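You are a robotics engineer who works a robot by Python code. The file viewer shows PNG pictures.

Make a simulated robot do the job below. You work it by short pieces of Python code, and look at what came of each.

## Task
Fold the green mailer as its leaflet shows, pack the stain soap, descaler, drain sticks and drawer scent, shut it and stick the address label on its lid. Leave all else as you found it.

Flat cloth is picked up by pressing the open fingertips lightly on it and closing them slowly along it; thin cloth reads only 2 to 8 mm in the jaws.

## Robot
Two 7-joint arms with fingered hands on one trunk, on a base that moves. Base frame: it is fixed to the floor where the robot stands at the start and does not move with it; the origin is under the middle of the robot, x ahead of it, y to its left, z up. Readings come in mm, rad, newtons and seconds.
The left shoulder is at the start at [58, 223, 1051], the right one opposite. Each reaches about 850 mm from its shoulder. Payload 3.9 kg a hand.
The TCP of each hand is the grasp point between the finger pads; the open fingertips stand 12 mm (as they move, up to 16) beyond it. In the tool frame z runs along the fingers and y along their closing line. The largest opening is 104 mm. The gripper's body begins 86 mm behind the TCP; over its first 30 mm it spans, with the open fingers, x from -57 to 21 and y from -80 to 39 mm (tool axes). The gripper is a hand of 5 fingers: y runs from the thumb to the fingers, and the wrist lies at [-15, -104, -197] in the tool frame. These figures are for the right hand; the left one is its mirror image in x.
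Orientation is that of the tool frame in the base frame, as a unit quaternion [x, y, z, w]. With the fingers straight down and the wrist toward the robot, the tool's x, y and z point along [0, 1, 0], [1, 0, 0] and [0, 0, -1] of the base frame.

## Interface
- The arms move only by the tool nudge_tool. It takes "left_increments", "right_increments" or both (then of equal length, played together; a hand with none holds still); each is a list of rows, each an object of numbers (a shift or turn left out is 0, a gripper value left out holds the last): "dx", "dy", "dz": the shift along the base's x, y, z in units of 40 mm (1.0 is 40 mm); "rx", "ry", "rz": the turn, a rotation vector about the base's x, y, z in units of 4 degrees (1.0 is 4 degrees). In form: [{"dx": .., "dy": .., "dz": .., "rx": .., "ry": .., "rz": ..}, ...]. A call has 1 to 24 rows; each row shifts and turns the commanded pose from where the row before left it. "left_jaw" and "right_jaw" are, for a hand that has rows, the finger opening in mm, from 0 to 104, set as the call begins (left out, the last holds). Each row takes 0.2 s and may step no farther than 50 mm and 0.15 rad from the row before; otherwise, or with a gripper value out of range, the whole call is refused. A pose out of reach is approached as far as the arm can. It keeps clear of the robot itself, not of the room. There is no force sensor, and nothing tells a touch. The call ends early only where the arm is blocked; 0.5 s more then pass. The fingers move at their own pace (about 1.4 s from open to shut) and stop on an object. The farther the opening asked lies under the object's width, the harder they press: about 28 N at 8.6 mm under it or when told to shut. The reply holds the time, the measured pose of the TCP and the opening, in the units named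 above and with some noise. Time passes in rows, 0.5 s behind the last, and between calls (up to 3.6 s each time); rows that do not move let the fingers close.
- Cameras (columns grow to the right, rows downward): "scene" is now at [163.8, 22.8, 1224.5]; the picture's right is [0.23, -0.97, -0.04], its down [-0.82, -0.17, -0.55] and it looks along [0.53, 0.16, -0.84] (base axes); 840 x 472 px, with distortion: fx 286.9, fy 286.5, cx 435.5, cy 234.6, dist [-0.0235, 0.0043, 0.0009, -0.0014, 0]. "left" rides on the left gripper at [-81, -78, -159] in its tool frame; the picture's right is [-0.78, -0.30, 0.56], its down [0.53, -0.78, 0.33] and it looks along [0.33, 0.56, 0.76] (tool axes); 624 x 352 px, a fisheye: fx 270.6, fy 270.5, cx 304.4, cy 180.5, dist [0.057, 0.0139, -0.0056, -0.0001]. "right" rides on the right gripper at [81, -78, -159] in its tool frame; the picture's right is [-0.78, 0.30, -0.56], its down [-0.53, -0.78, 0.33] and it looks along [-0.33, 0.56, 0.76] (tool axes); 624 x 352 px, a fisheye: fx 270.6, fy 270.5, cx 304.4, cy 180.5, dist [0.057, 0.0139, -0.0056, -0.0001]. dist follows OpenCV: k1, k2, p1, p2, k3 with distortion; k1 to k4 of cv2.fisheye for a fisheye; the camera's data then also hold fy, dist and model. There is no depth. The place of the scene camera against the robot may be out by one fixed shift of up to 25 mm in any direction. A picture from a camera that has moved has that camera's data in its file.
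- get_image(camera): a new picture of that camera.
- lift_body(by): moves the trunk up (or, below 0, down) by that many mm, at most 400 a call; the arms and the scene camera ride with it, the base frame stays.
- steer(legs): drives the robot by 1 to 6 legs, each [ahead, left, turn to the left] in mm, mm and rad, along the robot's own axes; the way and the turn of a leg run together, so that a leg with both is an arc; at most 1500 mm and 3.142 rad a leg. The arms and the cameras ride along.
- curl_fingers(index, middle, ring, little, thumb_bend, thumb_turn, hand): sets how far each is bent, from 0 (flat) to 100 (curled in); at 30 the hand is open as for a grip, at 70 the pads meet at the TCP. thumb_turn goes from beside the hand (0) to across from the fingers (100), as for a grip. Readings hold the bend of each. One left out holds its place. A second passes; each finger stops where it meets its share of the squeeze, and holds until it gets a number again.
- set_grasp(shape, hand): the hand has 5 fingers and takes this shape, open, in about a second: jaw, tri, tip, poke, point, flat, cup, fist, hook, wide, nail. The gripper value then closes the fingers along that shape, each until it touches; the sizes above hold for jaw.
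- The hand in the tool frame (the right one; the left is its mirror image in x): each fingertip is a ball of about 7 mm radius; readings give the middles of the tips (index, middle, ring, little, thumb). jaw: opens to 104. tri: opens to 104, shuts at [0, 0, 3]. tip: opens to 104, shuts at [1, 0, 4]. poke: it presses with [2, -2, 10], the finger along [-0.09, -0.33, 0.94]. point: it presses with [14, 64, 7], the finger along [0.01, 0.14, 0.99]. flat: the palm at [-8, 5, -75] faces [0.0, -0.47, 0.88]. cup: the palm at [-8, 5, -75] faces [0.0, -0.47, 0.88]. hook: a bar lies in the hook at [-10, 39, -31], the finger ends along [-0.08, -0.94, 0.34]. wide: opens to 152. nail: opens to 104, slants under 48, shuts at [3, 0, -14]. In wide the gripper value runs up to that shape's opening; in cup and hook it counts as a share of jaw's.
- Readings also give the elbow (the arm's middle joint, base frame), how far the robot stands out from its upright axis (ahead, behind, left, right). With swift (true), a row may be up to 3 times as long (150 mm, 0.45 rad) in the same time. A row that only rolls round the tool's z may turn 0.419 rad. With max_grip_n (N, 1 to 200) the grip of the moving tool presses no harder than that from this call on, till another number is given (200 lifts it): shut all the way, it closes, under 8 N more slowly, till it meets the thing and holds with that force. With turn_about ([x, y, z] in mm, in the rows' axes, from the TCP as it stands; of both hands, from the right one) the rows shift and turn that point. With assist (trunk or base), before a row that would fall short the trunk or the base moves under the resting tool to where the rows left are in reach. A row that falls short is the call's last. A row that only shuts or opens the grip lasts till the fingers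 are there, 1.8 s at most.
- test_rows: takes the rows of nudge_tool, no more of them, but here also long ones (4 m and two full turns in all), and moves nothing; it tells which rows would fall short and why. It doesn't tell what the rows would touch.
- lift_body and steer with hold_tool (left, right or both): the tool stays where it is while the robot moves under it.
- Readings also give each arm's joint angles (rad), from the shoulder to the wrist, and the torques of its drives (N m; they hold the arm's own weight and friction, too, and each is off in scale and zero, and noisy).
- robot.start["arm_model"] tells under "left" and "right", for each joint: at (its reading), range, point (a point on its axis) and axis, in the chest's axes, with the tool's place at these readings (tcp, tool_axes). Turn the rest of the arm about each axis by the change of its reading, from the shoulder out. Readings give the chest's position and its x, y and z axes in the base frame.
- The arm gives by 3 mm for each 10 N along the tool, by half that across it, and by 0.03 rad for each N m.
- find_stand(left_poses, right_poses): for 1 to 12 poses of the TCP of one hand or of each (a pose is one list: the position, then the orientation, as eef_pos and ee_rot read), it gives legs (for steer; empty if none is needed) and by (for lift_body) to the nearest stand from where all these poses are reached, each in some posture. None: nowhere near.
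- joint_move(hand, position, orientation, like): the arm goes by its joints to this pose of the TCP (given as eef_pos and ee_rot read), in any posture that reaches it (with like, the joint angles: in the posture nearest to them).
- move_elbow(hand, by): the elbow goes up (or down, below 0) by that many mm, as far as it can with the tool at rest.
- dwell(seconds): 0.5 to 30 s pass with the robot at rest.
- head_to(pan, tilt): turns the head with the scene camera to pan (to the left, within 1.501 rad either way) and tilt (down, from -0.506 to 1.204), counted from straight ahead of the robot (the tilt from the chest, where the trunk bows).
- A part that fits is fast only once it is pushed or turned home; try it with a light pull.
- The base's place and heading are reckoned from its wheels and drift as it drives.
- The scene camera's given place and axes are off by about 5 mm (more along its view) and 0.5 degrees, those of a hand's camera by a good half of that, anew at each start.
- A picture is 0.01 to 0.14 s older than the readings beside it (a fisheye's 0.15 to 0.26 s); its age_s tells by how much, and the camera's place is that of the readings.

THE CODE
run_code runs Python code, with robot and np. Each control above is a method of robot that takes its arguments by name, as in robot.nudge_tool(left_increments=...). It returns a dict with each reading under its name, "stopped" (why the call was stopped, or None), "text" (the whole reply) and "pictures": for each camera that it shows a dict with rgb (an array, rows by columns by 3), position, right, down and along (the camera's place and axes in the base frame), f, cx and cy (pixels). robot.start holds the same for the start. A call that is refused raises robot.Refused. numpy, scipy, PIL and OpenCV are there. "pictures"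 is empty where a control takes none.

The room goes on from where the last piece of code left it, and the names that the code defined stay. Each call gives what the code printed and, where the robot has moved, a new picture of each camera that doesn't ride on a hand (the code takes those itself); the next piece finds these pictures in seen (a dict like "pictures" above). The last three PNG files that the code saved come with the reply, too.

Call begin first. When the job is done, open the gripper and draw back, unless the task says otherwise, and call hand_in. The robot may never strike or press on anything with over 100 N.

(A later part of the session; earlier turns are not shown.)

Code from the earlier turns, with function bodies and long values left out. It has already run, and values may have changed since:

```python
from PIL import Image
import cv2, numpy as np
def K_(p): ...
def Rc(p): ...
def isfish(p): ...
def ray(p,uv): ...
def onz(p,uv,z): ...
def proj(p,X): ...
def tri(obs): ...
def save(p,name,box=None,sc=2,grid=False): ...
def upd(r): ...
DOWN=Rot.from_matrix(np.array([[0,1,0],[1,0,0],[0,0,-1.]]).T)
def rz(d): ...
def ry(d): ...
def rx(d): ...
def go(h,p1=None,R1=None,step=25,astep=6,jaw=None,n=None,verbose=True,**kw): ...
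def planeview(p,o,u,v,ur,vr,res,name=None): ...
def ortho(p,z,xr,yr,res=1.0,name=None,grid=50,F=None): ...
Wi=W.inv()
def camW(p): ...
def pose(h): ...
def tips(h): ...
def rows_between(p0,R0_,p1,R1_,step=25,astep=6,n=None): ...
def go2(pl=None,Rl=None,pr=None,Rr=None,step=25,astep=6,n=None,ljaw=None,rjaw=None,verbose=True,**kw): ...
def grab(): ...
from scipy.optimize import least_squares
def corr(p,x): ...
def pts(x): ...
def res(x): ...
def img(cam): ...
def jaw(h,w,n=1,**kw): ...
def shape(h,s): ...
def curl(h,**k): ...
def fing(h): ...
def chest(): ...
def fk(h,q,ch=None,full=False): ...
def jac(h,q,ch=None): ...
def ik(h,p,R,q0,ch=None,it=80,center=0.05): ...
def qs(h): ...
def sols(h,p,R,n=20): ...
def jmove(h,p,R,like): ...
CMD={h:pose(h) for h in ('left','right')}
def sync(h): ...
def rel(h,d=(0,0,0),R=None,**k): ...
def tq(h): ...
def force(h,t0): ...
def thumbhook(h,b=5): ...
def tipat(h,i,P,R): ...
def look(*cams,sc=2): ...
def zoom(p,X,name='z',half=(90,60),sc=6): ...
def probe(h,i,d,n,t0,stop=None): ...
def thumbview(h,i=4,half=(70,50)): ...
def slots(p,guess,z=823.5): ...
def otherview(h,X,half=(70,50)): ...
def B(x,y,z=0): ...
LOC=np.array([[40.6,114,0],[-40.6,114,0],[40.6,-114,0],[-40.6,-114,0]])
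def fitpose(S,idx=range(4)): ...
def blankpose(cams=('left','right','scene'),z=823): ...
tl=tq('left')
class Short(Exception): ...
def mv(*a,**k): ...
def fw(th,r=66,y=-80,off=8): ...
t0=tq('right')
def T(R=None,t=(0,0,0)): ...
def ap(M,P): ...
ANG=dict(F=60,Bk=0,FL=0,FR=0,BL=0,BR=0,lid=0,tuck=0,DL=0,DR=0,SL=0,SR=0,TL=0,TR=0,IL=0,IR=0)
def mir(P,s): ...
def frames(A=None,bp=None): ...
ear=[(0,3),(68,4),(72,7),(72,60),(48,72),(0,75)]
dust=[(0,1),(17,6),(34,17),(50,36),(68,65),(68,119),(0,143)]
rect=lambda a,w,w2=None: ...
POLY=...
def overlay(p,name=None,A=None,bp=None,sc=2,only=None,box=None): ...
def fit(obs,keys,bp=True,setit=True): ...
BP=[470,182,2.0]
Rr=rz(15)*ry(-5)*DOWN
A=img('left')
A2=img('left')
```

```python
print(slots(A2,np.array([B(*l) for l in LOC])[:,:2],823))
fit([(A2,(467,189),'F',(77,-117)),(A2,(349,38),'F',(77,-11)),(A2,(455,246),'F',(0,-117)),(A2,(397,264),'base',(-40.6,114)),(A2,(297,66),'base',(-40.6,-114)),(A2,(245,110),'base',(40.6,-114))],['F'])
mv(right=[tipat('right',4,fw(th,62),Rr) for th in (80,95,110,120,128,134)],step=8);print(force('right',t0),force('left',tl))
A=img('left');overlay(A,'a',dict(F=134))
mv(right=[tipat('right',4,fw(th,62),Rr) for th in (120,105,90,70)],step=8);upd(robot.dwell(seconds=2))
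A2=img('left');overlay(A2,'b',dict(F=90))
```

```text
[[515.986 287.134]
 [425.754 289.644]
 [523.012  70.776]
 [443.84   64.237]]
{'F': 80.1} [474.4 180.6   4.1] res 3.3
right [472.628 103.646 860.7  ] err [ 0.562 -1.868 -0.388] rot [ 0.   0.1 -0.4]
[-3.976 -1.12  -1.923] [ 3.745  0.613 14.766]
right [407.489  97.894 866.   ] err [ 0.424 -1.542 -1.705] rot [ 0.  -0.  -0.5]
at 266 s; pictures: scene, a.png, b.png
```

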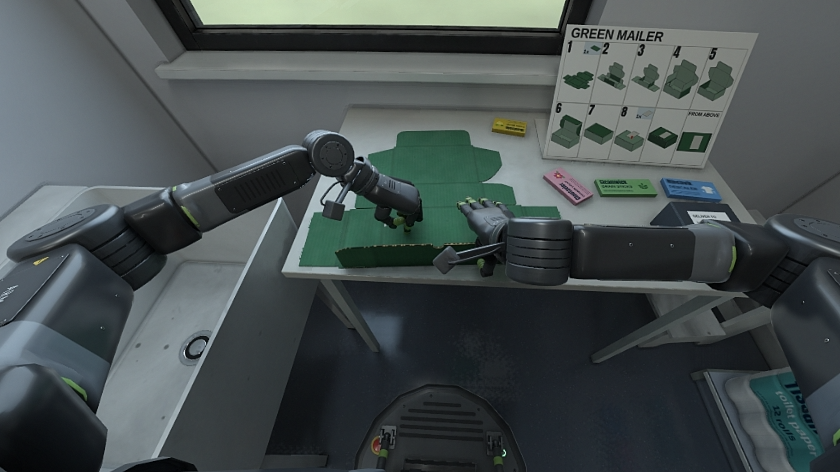

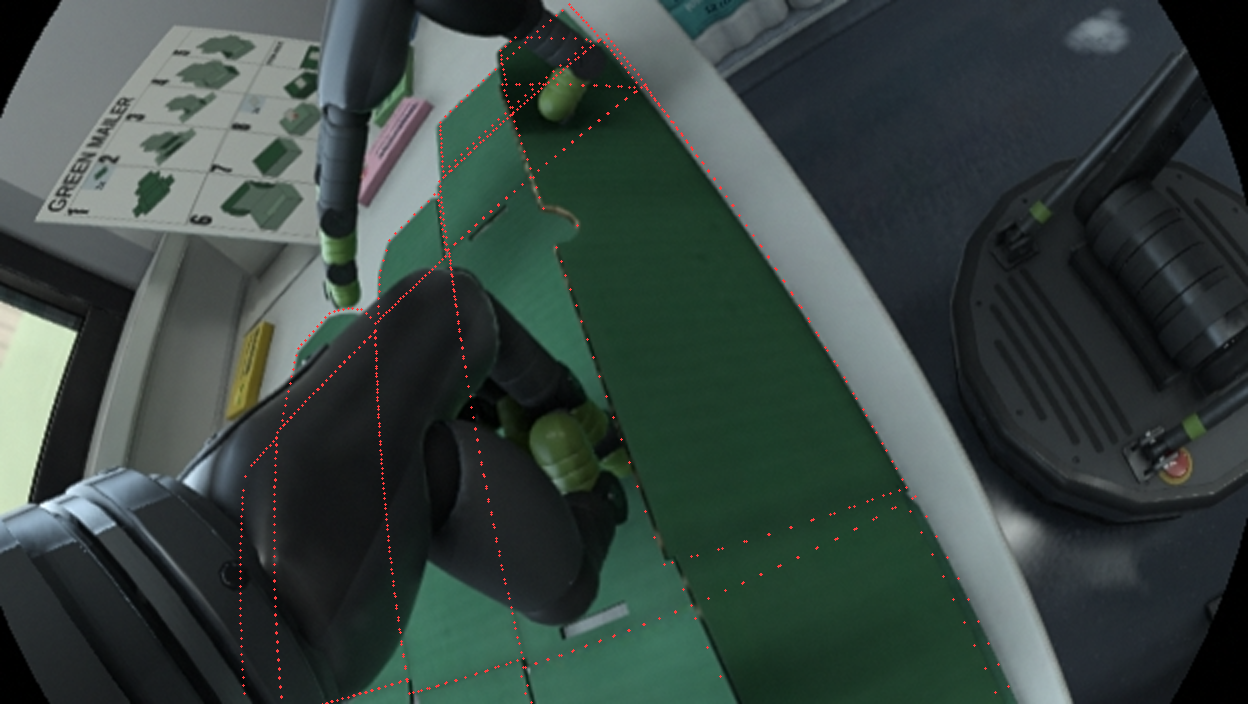

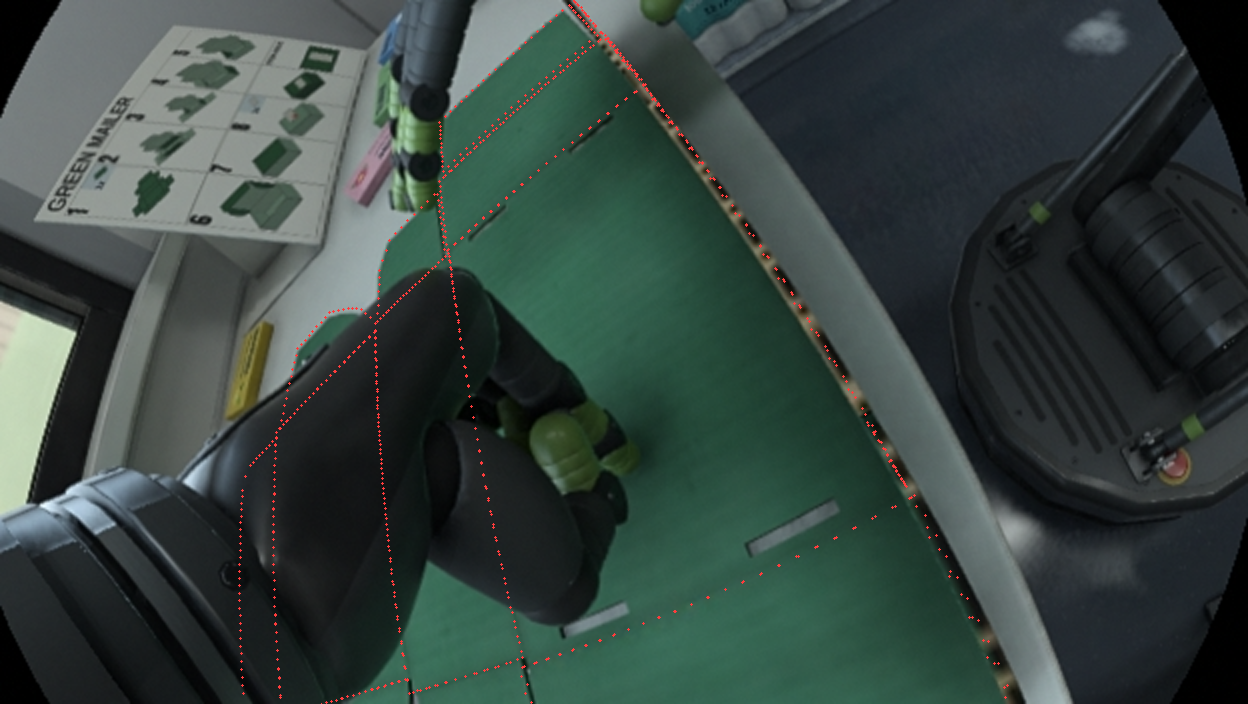

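```python
ANG['F']=91
mv(right=[(CMD['right'][0]+[-5,0,50],None),([430,0,1000],rz(25)*DOWN)],left=[(CMD['left'][0]+[0,0,60],None),([480,380,1000],rz(-50)*DOWN)])
def drive(a=0,l=0,t=0,**k):
    r=upd(robot.steer(legs=[[a,l,t]],**k));print(r['stopped'],Wi.apply(r['robot x, y, heading'][:2]+[0]),r['robot x, y, heading'][2])
    for h in ('left','right'): sync(h)
drive(50)
upd(robot.head_to(pan=0.05,tilt=1.0))
shape('right','tri');jaw('right',60,n=4);fing('right')
shape('left','point');curl('left',index=0);curl('left',index=0);fing('left')
blankpose()
overlay(img('left'),'a');overlay(img('right'),'b')
```

```text
left [ 478.481  378.289 1000.5  ] err [-1.519 -1.711  0.5  ] rot [ 0.  -0.1  0.2]
right [430.631  -1.826 996.5  ] err [ 0.631 -1.826 -3.5  ] rot [-0.   0.3 -0.3]
None [ 57.128 143.373   0.   ] 0.362
tri 58.6 [47.0, 47.0, 95.0, 96.0, 49.0, 100.0] [[9.8, 36.9, 3.5], [-9.2, 36.7, 4.0], [-24.9, -7.2, -54.9], [-36.6, -7.9, -61.3], [-0.2, -38.1, 3.0]]
fingers 49.0 [1.0, 100.0, 100.0, 100.0, 99.0, 87.0] [[-11.6, 93.7, -21.9], [10.4, -7.5, -57.0], [24.5, -9.2, -62.4], [37.2, -10.1, -67.8], [-17.8, 31.4, -26.5]]
left [[505.9, 293.4], [424.5, 286.8], [524.9, 65.1], [443.3, 58.7]] ([474.7, 176.0, 4.73], 0.6)
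right [[504.3, 292.4], [397.5, 288.3], [523.8, 65.1], [414.5, 63.7]] ([460.0, 177.4, 4.17], 15.0)
scene [[502.9, 293.0], [429.2, 285.5], [524.1, 64.2], [447.7, 64.7]] ([476.0, 176.9, 4.79], 4.9)
at 279 s; pictures: scene, a.png, b.png
```

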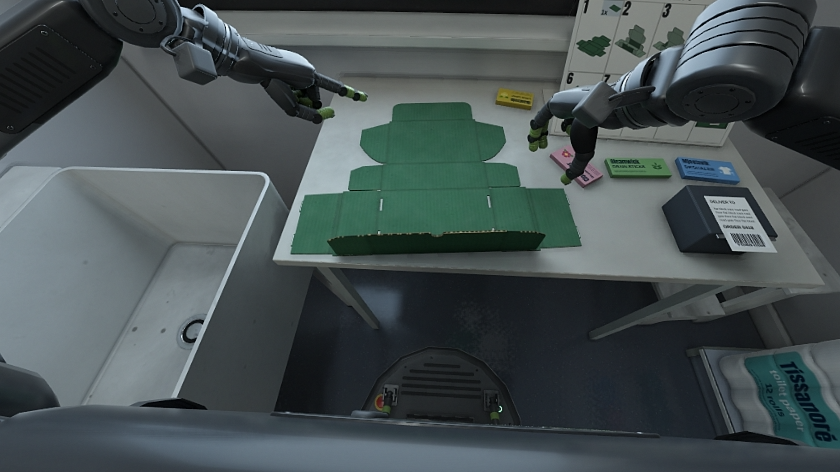

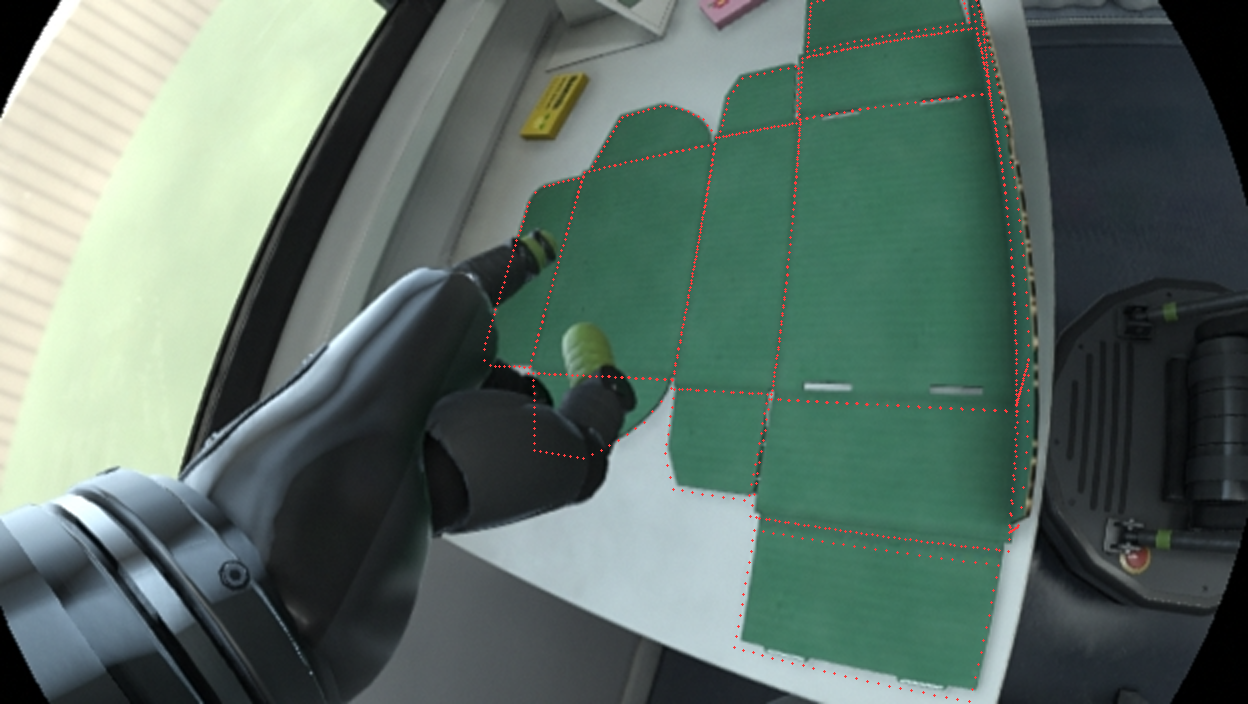

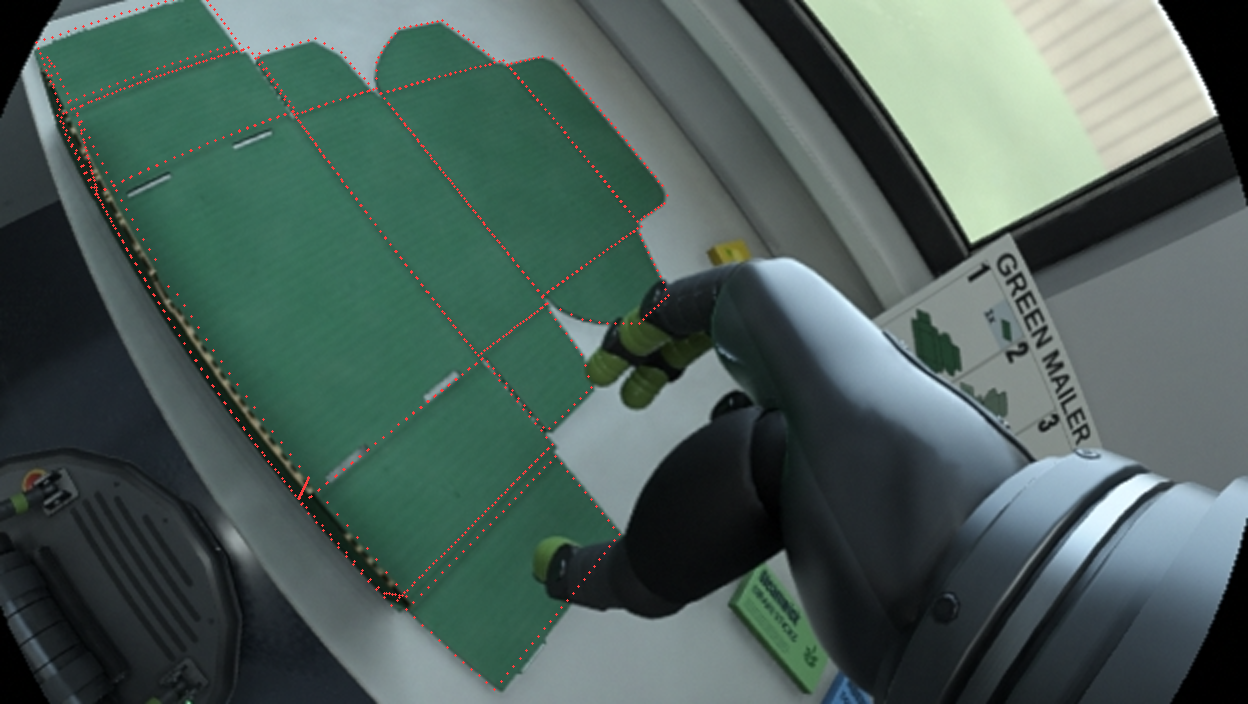

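```python
BP[:]=[474.7,176.5,4.75]
Rr=rz(4.75)*DOWN
mv(right=(B(-76,0,120),Rr),left=([520,470,1000],rz(-75)*DOWN));print(qs('right'))
mv(right=(B(-76,0,52),Rr),step=12)
t0=tq('right')
jaw('right',0,n=6,max_grip_n=12);fing('right');print(force('right',t0))
mv(right=(B(-70,0,110),Rr),step=8);print(force('right',t0));fing('right')
look('left','right')
```

```text
left [518.792 471.259 999.2  ] err [-1.208  1.259 -0.8  ] rot [-0.2 -0.2  0. ]
right [398.218 170.755 944.   ] err [-0.743  0.548  2.   ] rot [ 0.1 -0.3  0.3]
[ 1.539  0.244 -1.548  2.267  0.876 -1.829  1.829]
right [398.993 167.689 875.9  ] err [ 0.032 -2.518  1.9  ] rot [ 0.1 -0.3  0.3]
tri 0.0 [71.0, 71.0, 100.0, 100.0, 67.0, 100.0] [[8.1, 2.8, 4.1], [-9.2, 3.3, 2.9], [-25.0, -5.8, -64.0], [-36.6, -5.6, -68.9], [0.0, -11.3, 2.7]]
[0.034 0.388 0.04 ]
right [405.945 168.293 932.4  ] err [ 1.005 -2.411  0.4  ] rot [ 0.1 -0.3  0.3]
[-0.205  0.432 -0.587]
tri 0.0 [71.0, 71.0, 100.0, 100.0, 68.0, 100.0] [[8.1, 2.8, 4.1], [-9.2, 3.3, 2.9], [-24.2, -4.8, -65.6], [-37.3, -6.2, -70.0], [-0.4, -10.2, 1.8]]
at 290 s; pictures: scene, left.png, right.png
```

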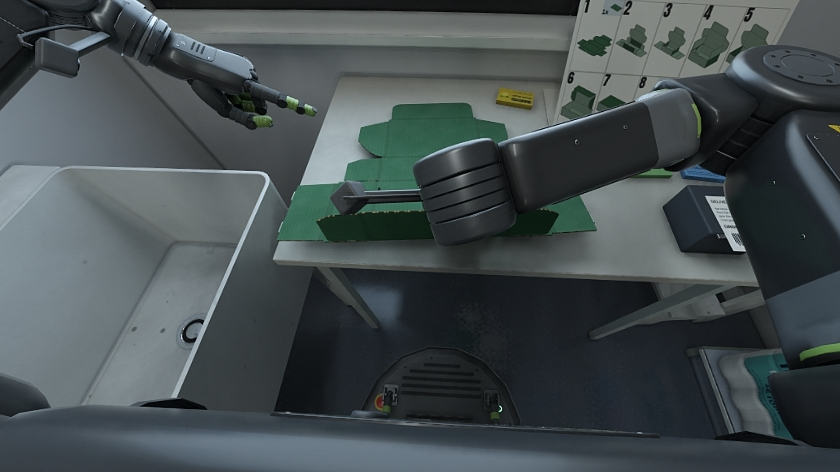

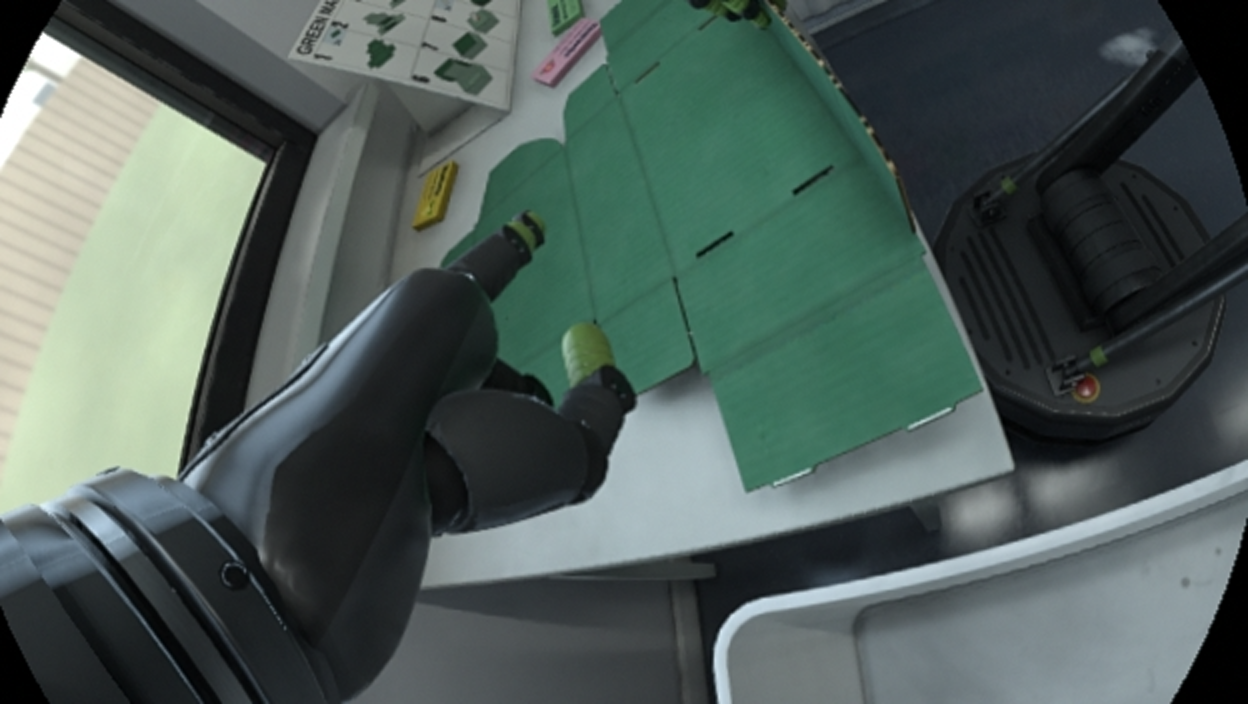

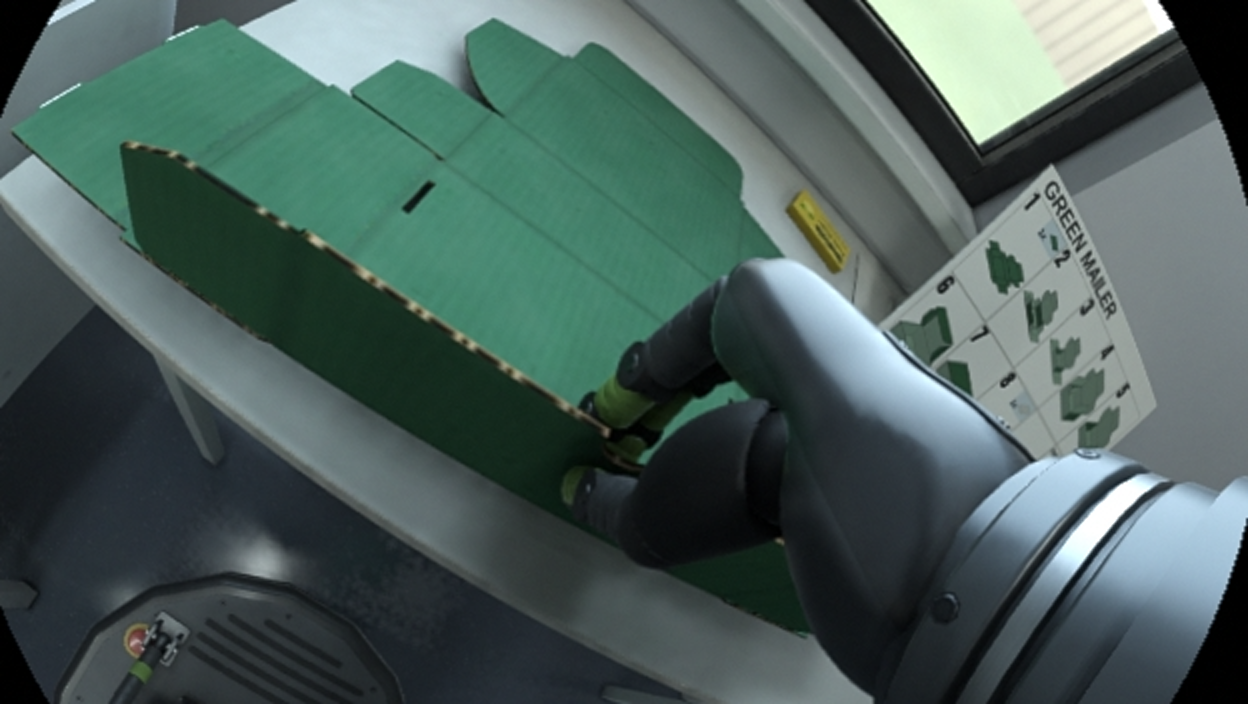

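```python
Rr=rz(1)*ry(-5)*DOWN
mv(right=(B(-55,-12,200),Rr),step=8);print(force('right',t0),qs('right'));fing('right')
P=look('left','right');Sx=img('scene')
print(tri([(P['left'],(366,305)),(Sx,(265,174))]))
```

```text
right [ 420.889  158.008 1023.7  ] err [ 0.007 -1.979  1.7  ] rot [ 0.1 -0.3  0.1]
[-3.496 -0.006  1.378] [ 1.862  0.279 -1.574  2.251  1.1   -1.742  1.918]
tri 0.0 [71.0, 71.0, 100.0, 100.0, 68.0, 100.0] [[8.1, 2.8, 4.1], [-9.1, 3.5, 4.5], [-25.0, -3.6, -64.1], [-37.2, -5.9, -71.0], [-1.3, -10.2, 1.2]]
(array([528.92 , 527.324, 880.557]), [1.0, 1.0])
at 293 s; pictures: scene, left.png, right.png
```

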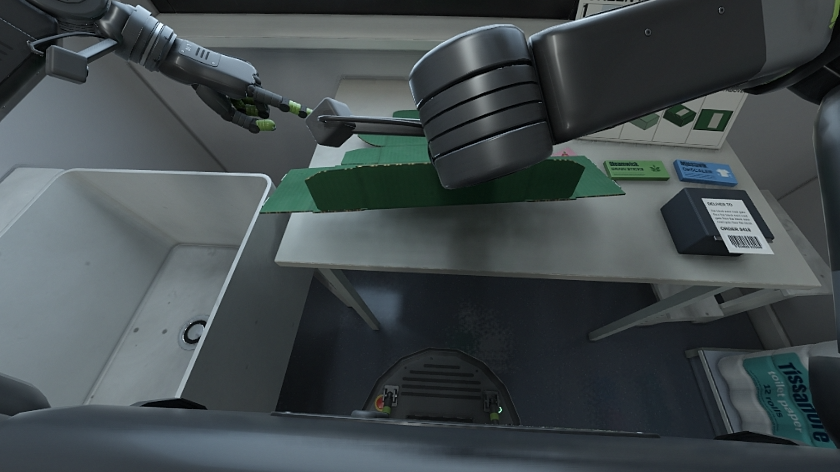

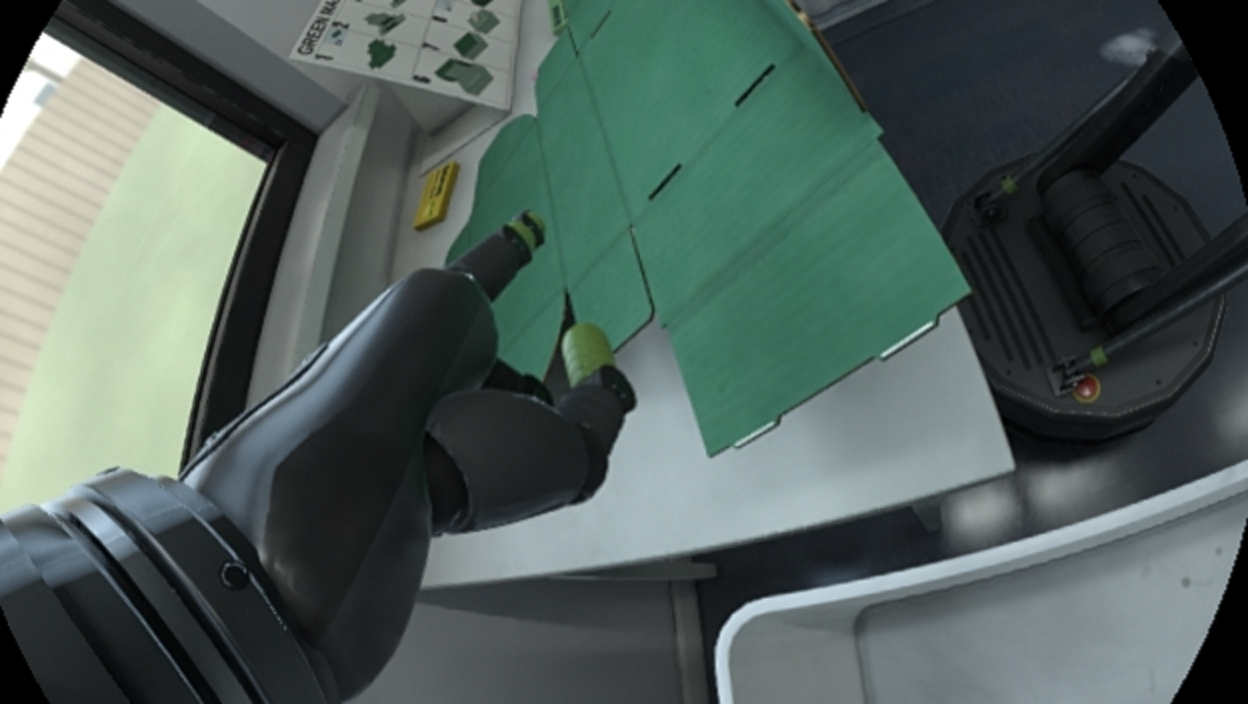

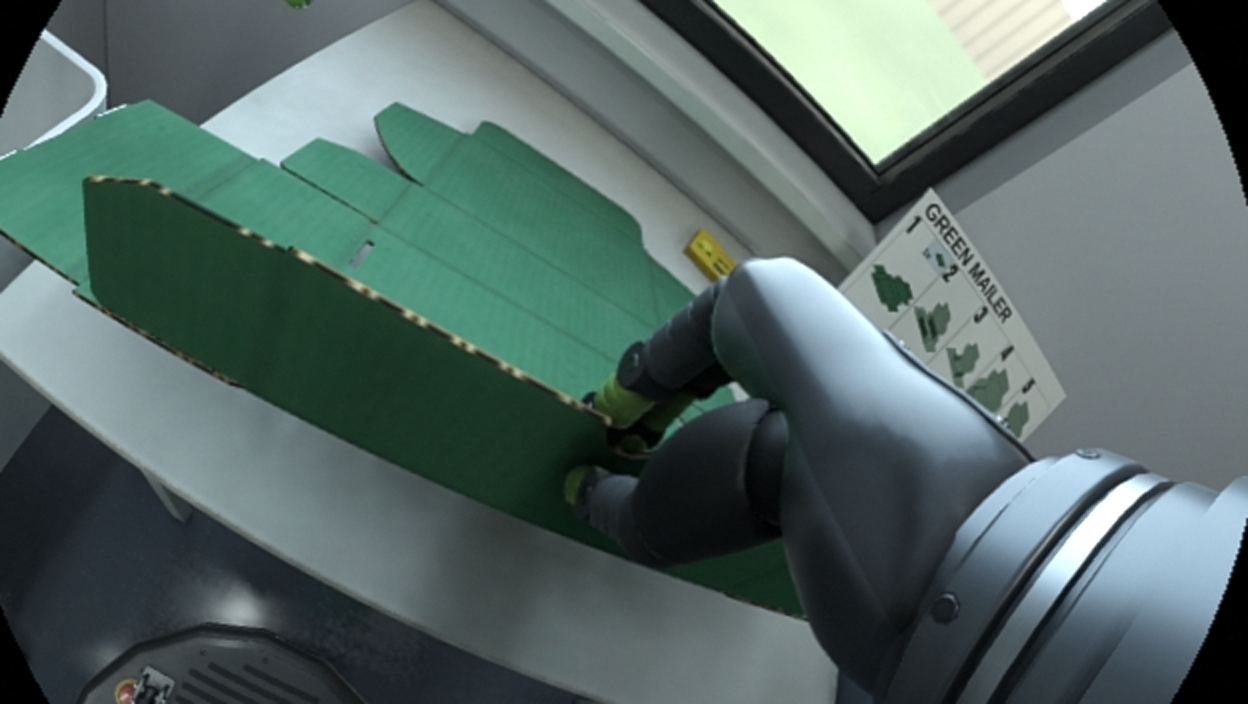

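```python
A,Bq=P['left'],P['right']
print('notch',tri([(A,(283.7,145)),(Bq,(210,92.5))]))
print('ear/side root',tri([(A,(316,114)),(Bq,(188.5,110.5))]))
print('ear corner',tri([(A,(327,156)),(Bq,(140.5,83))]))
print('inner back corner',tri([(A,(354.5,228.5)),(Bq,(74.5,49.5))]))
print('tuck corner',onz(Bq,[(243,60.5)],823),'dust',onz(Bq,[(198,50.5),(187,59.5)],850))
Rl=rz(-82)*DOWN
for tp in ([665,400,845],[665,265,845]):
    p,R=tipat('left',0,tp,Rl);q,e,m,PP=ik('left',p,R,qs('left'));print(p,q,round(e,1),PP[3],PP[5],'cam',p+R.apply([-81,-78,-159]))
```

```text
notch (array([615.593, 294.244, 883.298]), [0.1, 0.1])
ear/side root (array([541.672, 292.739, 910.43 ]), [0.3, 0.3])
ear corner (array([534.627, 360.719, 909.868]), [0.6, 0.6])
inner back corner (array([514.963, 453.712, 912.486]), [0.6, 0.6])
tuck corner [[812.369 305.671 823.   ]] dust [[718.053 372.461 850.   ]
 [681.419 371.364 850.   ]]
[663.158 497.896 817.8  ] [ 1.265  0.49  -0.811  0.335  1.559 -1.532 -1.726] 9.4 [ 387.644  479.515 1093.52 ] [ 655.517  599.452 1017.944] cam [572.09  563.864 976.8  ]
[663.158 362.896 817.8  ] [ 1.184  0.45  -0.959  0.717  1.64  -1.358 -1.36 ] 0.0 [ 362.961  498.464 1039.412] [ 663.552  468.416 1015.024] cam [572.09  428.864 976.8  ]
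at 293 s; pictures: none, as the robot has not moved
```

```python
Rl=rz(-76)*ry(-4)*DOWN
p,R=tipat('left',0,[634,392,838],Rl);print(ik('left',p,R,qs('left'))[:3])
mv(left=tipat('left',0,[634,392,990],Rl))
mv(left=tipat('left',0,[634,392,840],Rl),step=15);print(tips('left'),qs('left'))
look('left','right')
```

```text
(array([ 1.04 ,  0.699, -0.814,  0.791,  1.732, -1.396, -1.478]), np.float64(2.880164238151831e-13), np.float64(0.6111819976817143))
left [621.762 486.247 953.3  ] err [-0.689 -0.849 -2.786] rot [-0.2 -0.2  0.1]
left [621.658 485.112 804.3  ] err [-0.793 -1.985 -1.786] rot [-0.3 -0.2  0.1]
[[633.252 390.223 838.775]
 [628.79  499.069 860.583]
 [641.946 504.54  865.86 ]
 [653.938 508.897 871.195]
 [611.483 452.35  833.078]] [ 1.117  0.752 -1.068  0.805  1.939 -1.306 -1.497]
at 298 s; pictures: scene, left.png, right.png
```

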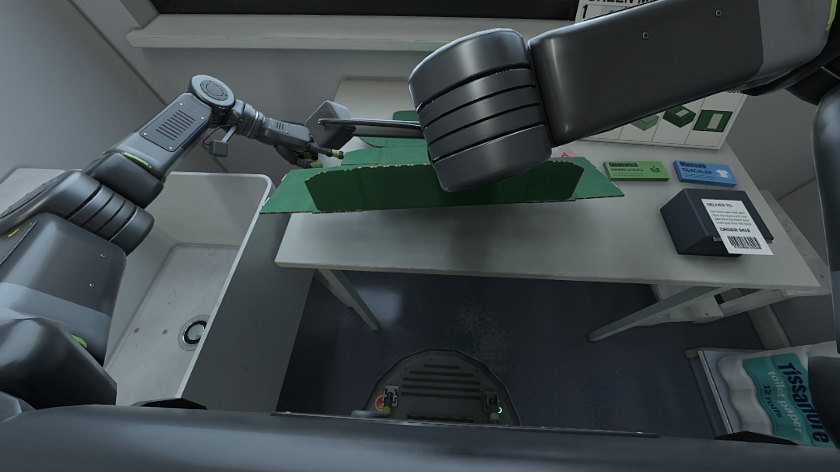

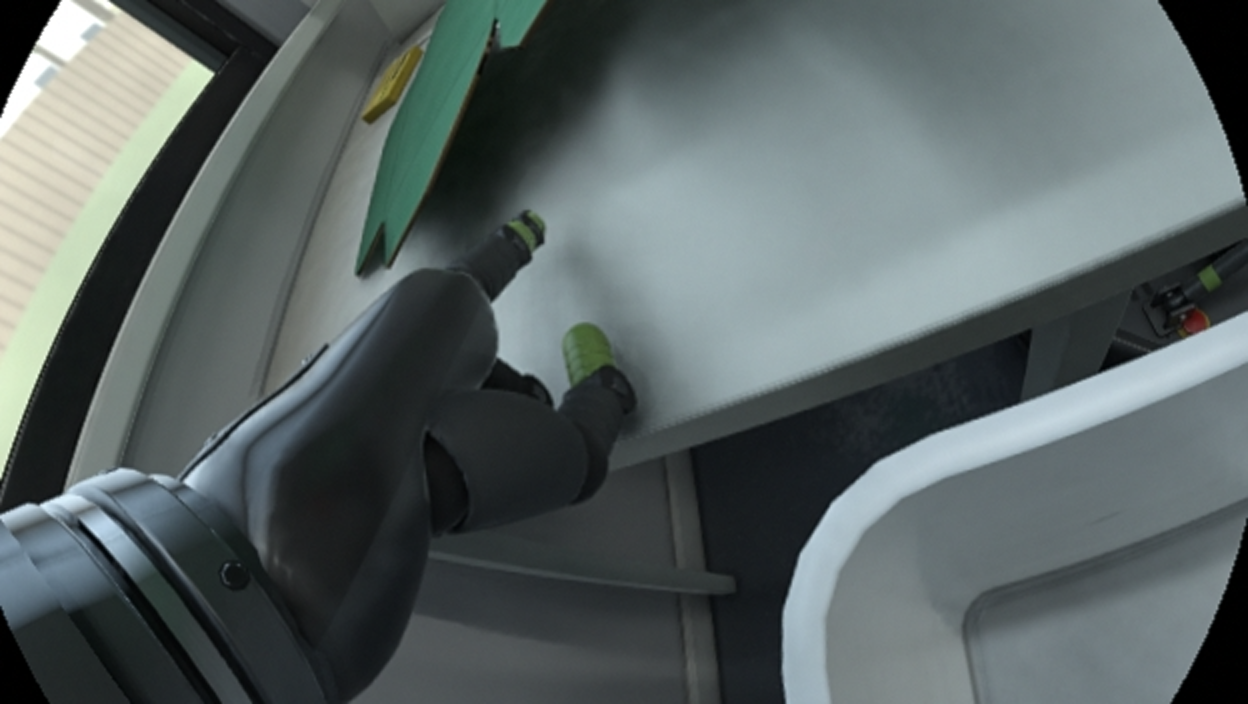

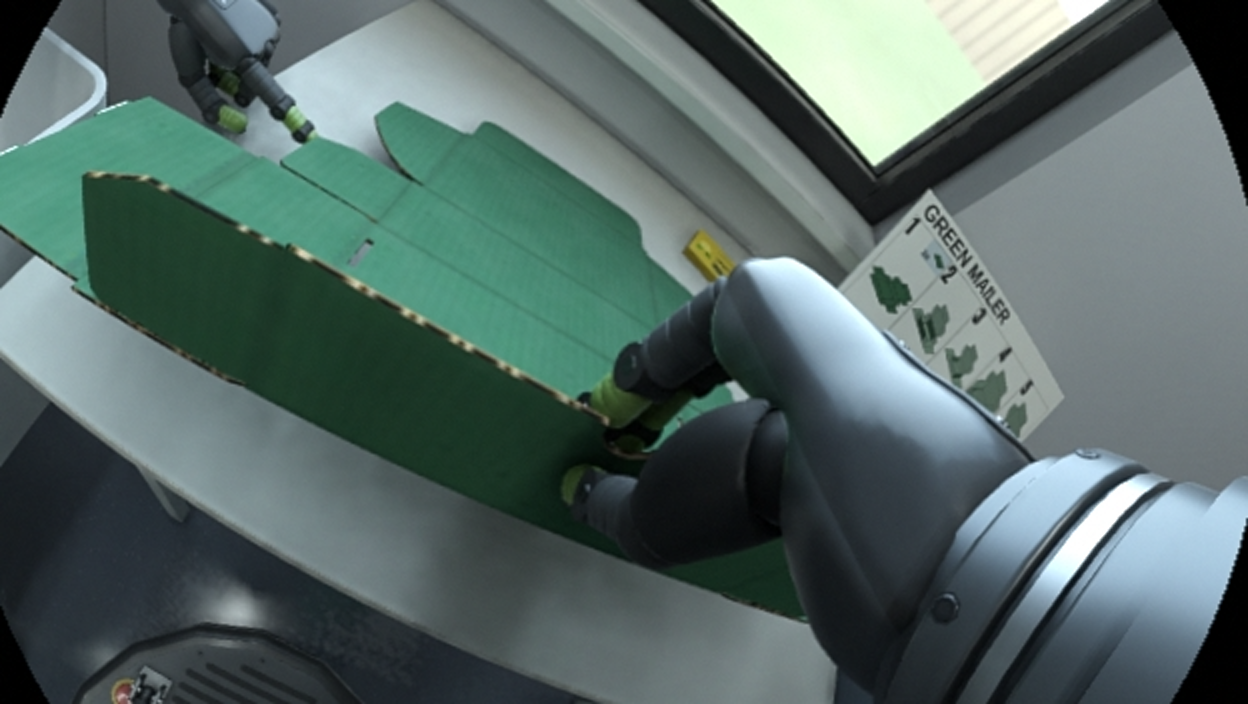

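```python
Rl=rz(-84)*ry(-4)*DOWN;tl=tq('left')
mv(left=tipat('left',0,[636,320,843],Rl),step=10);print(force('left',tl))
mv(left=tipat('left',0,[637,262,846],Rl),step=8);print(force('left',tl),tips('left'))
look('left','right')
```

```text
left [637.598 414.669 809.7  ] err [-0.201 -1.11   0.614] rot [-0.1  0.  -0.1]
[-0.455  1.074 -1.256]
left [637.864 357.986 810.2  ] err [-0.934  0.207 -1.886] rot [-0.1 -0.1 -0. ]
[-0.46   1.892 -0.658] [[635.991 262.285 844.329]
 [646.914 370.595 866.525]
 [660.711 374.14  871.809]
 [673.2   376.745 877.149]
 [623.188 326.879 838.871]]
at 302 s; pictures: scene, left.png, right.png
```

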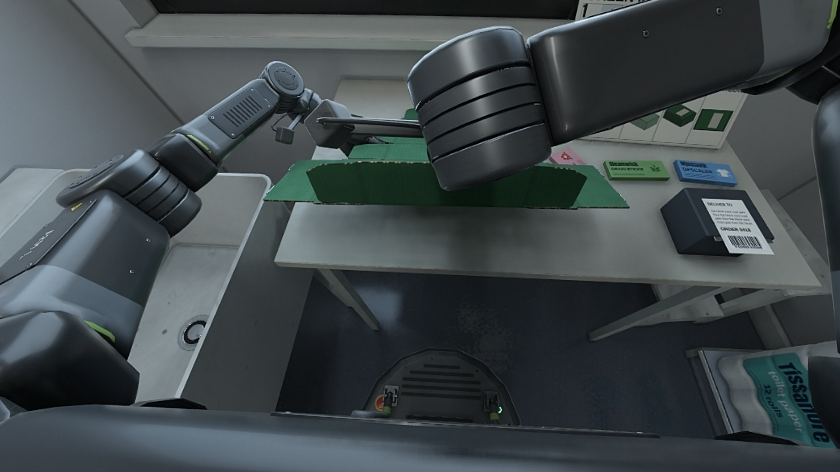

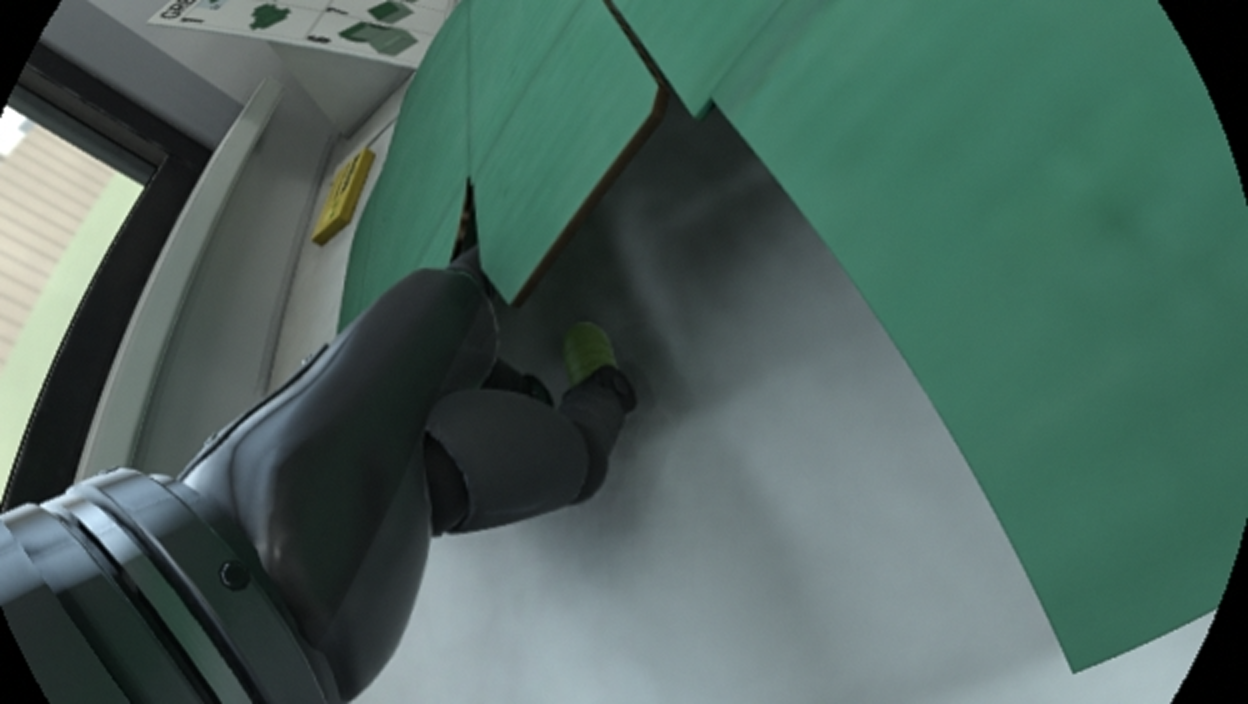

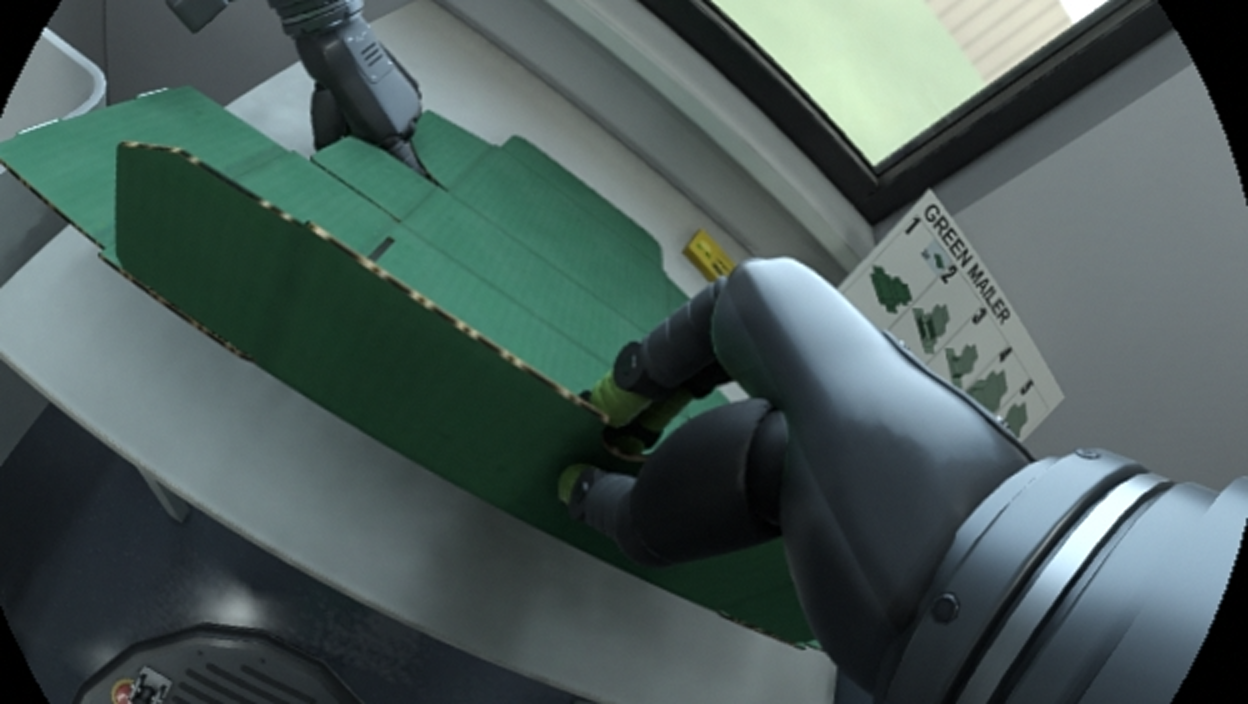

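```python
mv(right=([402,160,940],rz(1)*DOWN),left=tipat('left',0,[637,260,848],Rl),step=8)
print(force('right',t0),force('left',tl))
mv(right=([396,160,877],rz(1)*DOWN),left=tipat('left',0,[637,260,850],Rl),step=8)
print(force('right',t0),force('left',tl))
look('left','right')
```

```text
left [637.866 355.423 812.9  ] err [-0.932 -0.356 -1.186] rot [-0.1  0.   0.1]
right [404.211 157.945 939.7  ] err [ 2.211 -2.055 -0.3  ] rot [ 0.1 -0.2  0.3]
[-3.172 -0.41   2.389] [-0.032  2.075 -1.787]
left [639.627 362.131 808.4  ] err [-0.095 -0.168 -0.122] rot [-0.1 -0.1 -0. ]
right [398.231 157.084 878.   ] err [ 2.231 -2.916  1.   ] rot [ 0.  -0.3  0.3]
[-0.884 -0.064  0.631] [ 0.215  2.655 -0.854]
at 307 s; pictures: scene, left.png, right.png
```

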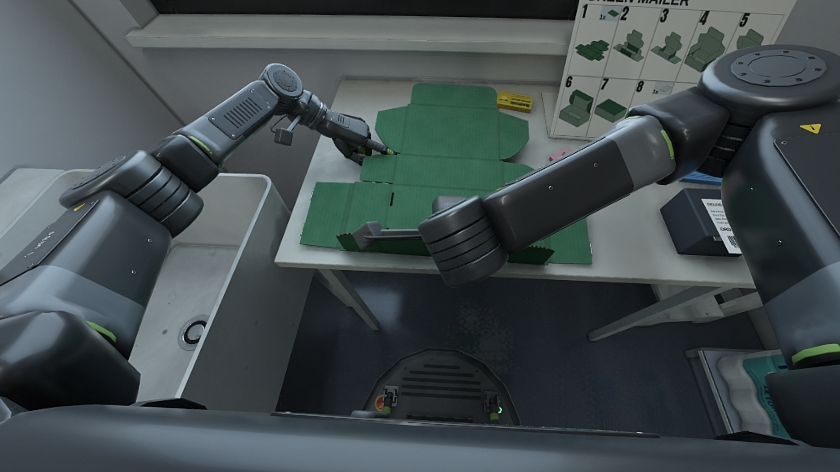

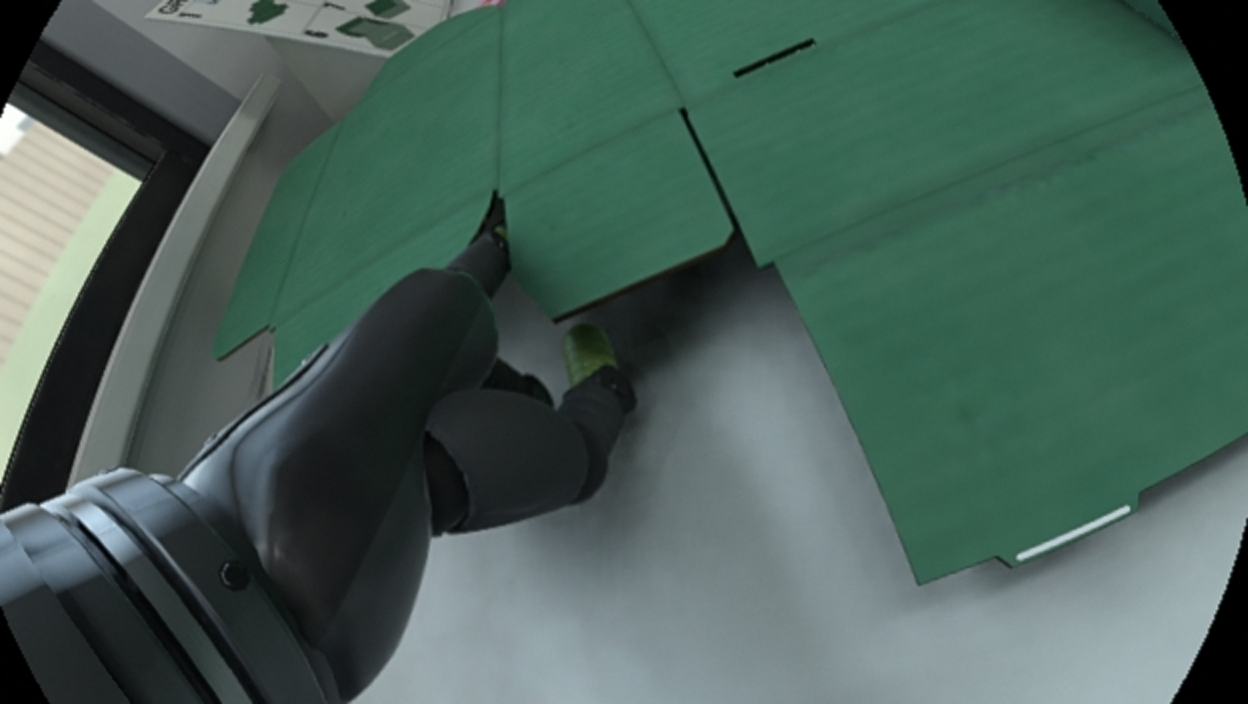

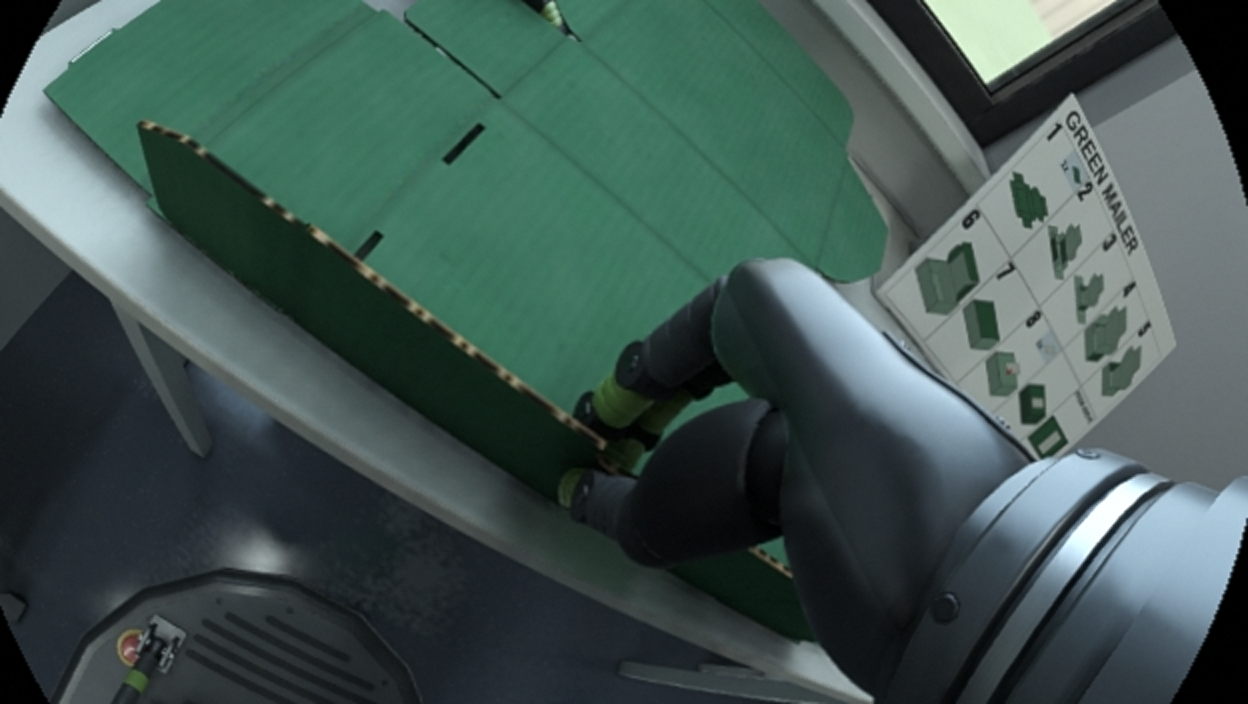

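```python
A=img('left');Bq=img('right')
print('notch',tri([(A,(248,96)),(Bq,(289,19.5))]))
print('ear root',tri([(A,(341.5,54.5)),(Bq,(249.5,48.5))]))
print('slot',tri([(A,(387,29)),(Bq,(232,72))]))
print(tips('left'))
Sx=img('scene');zoom(Sx,tips('left')[0])
```

```text
notch (array([632.331, 264.012, 862.223]), [0.6, 0.6])
ear root (array([555.573, 272.794, 848.275]), [0.4, 0.4])
slot (array([517.612, 268.729, 842.267]), [1.4, 1.4])
[[640.982 261.472 847.326]
 [648.677 374.74  864.725]
 [662.475 378.285 870.009]
 [674.963 380.89  875.349]
 [624.951 331.024 837.071]]
at 307 s; pictures: z.png
```

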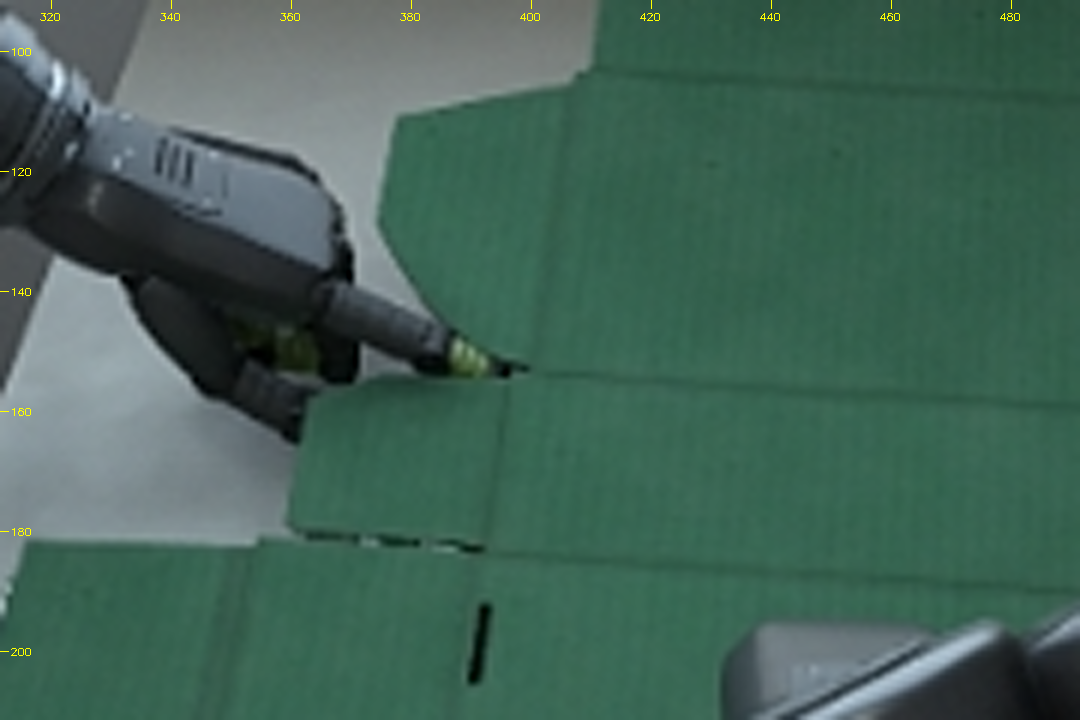

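```python
rel('left',(0,-18,-4),step=4);print(tips('left'))
jaw('right',40,n=5)
rel('right',(0,0,75),step=15)
mv(right=([450,130,965],rz(65)*DOWN))
jaw('right',95,n=5);fing('right')
look('left','right')
```

```text
left [638.535 342.362 802.6  ] err [-1.187 -1.937 -1.922] rot [0.  0.1 0.1]
[[638.707 242.6   841.894]
 [647.775 354.847 858.922]
 [661.586 358.404 864.163]
 [674.089 361.018 869.462]
 [624.024 311.157 831.249]]
right [394.567 158.134 951.   ] err [-1.433 -1.866 -1.   ] rot [-0.  -0.2  0.4]
right [453.096 125.361 964.6  ] err [ 3.096 -4.639 -0.4  ] rot [ 0.1 -0.3  0. ]
tri 96.1 [33.0, 34.0, 95.0, 96.0, 33.0, 98.0] [[8.7, 53.5, 4.0], [-8.4, 54.2, 3.8], [-25.1, -6.8, -56.3], [-36.0, -7.8, -62.0], [0.3, -54.8, 2.8]]
at 317 s; pictures: scene, left.png, right.png
```

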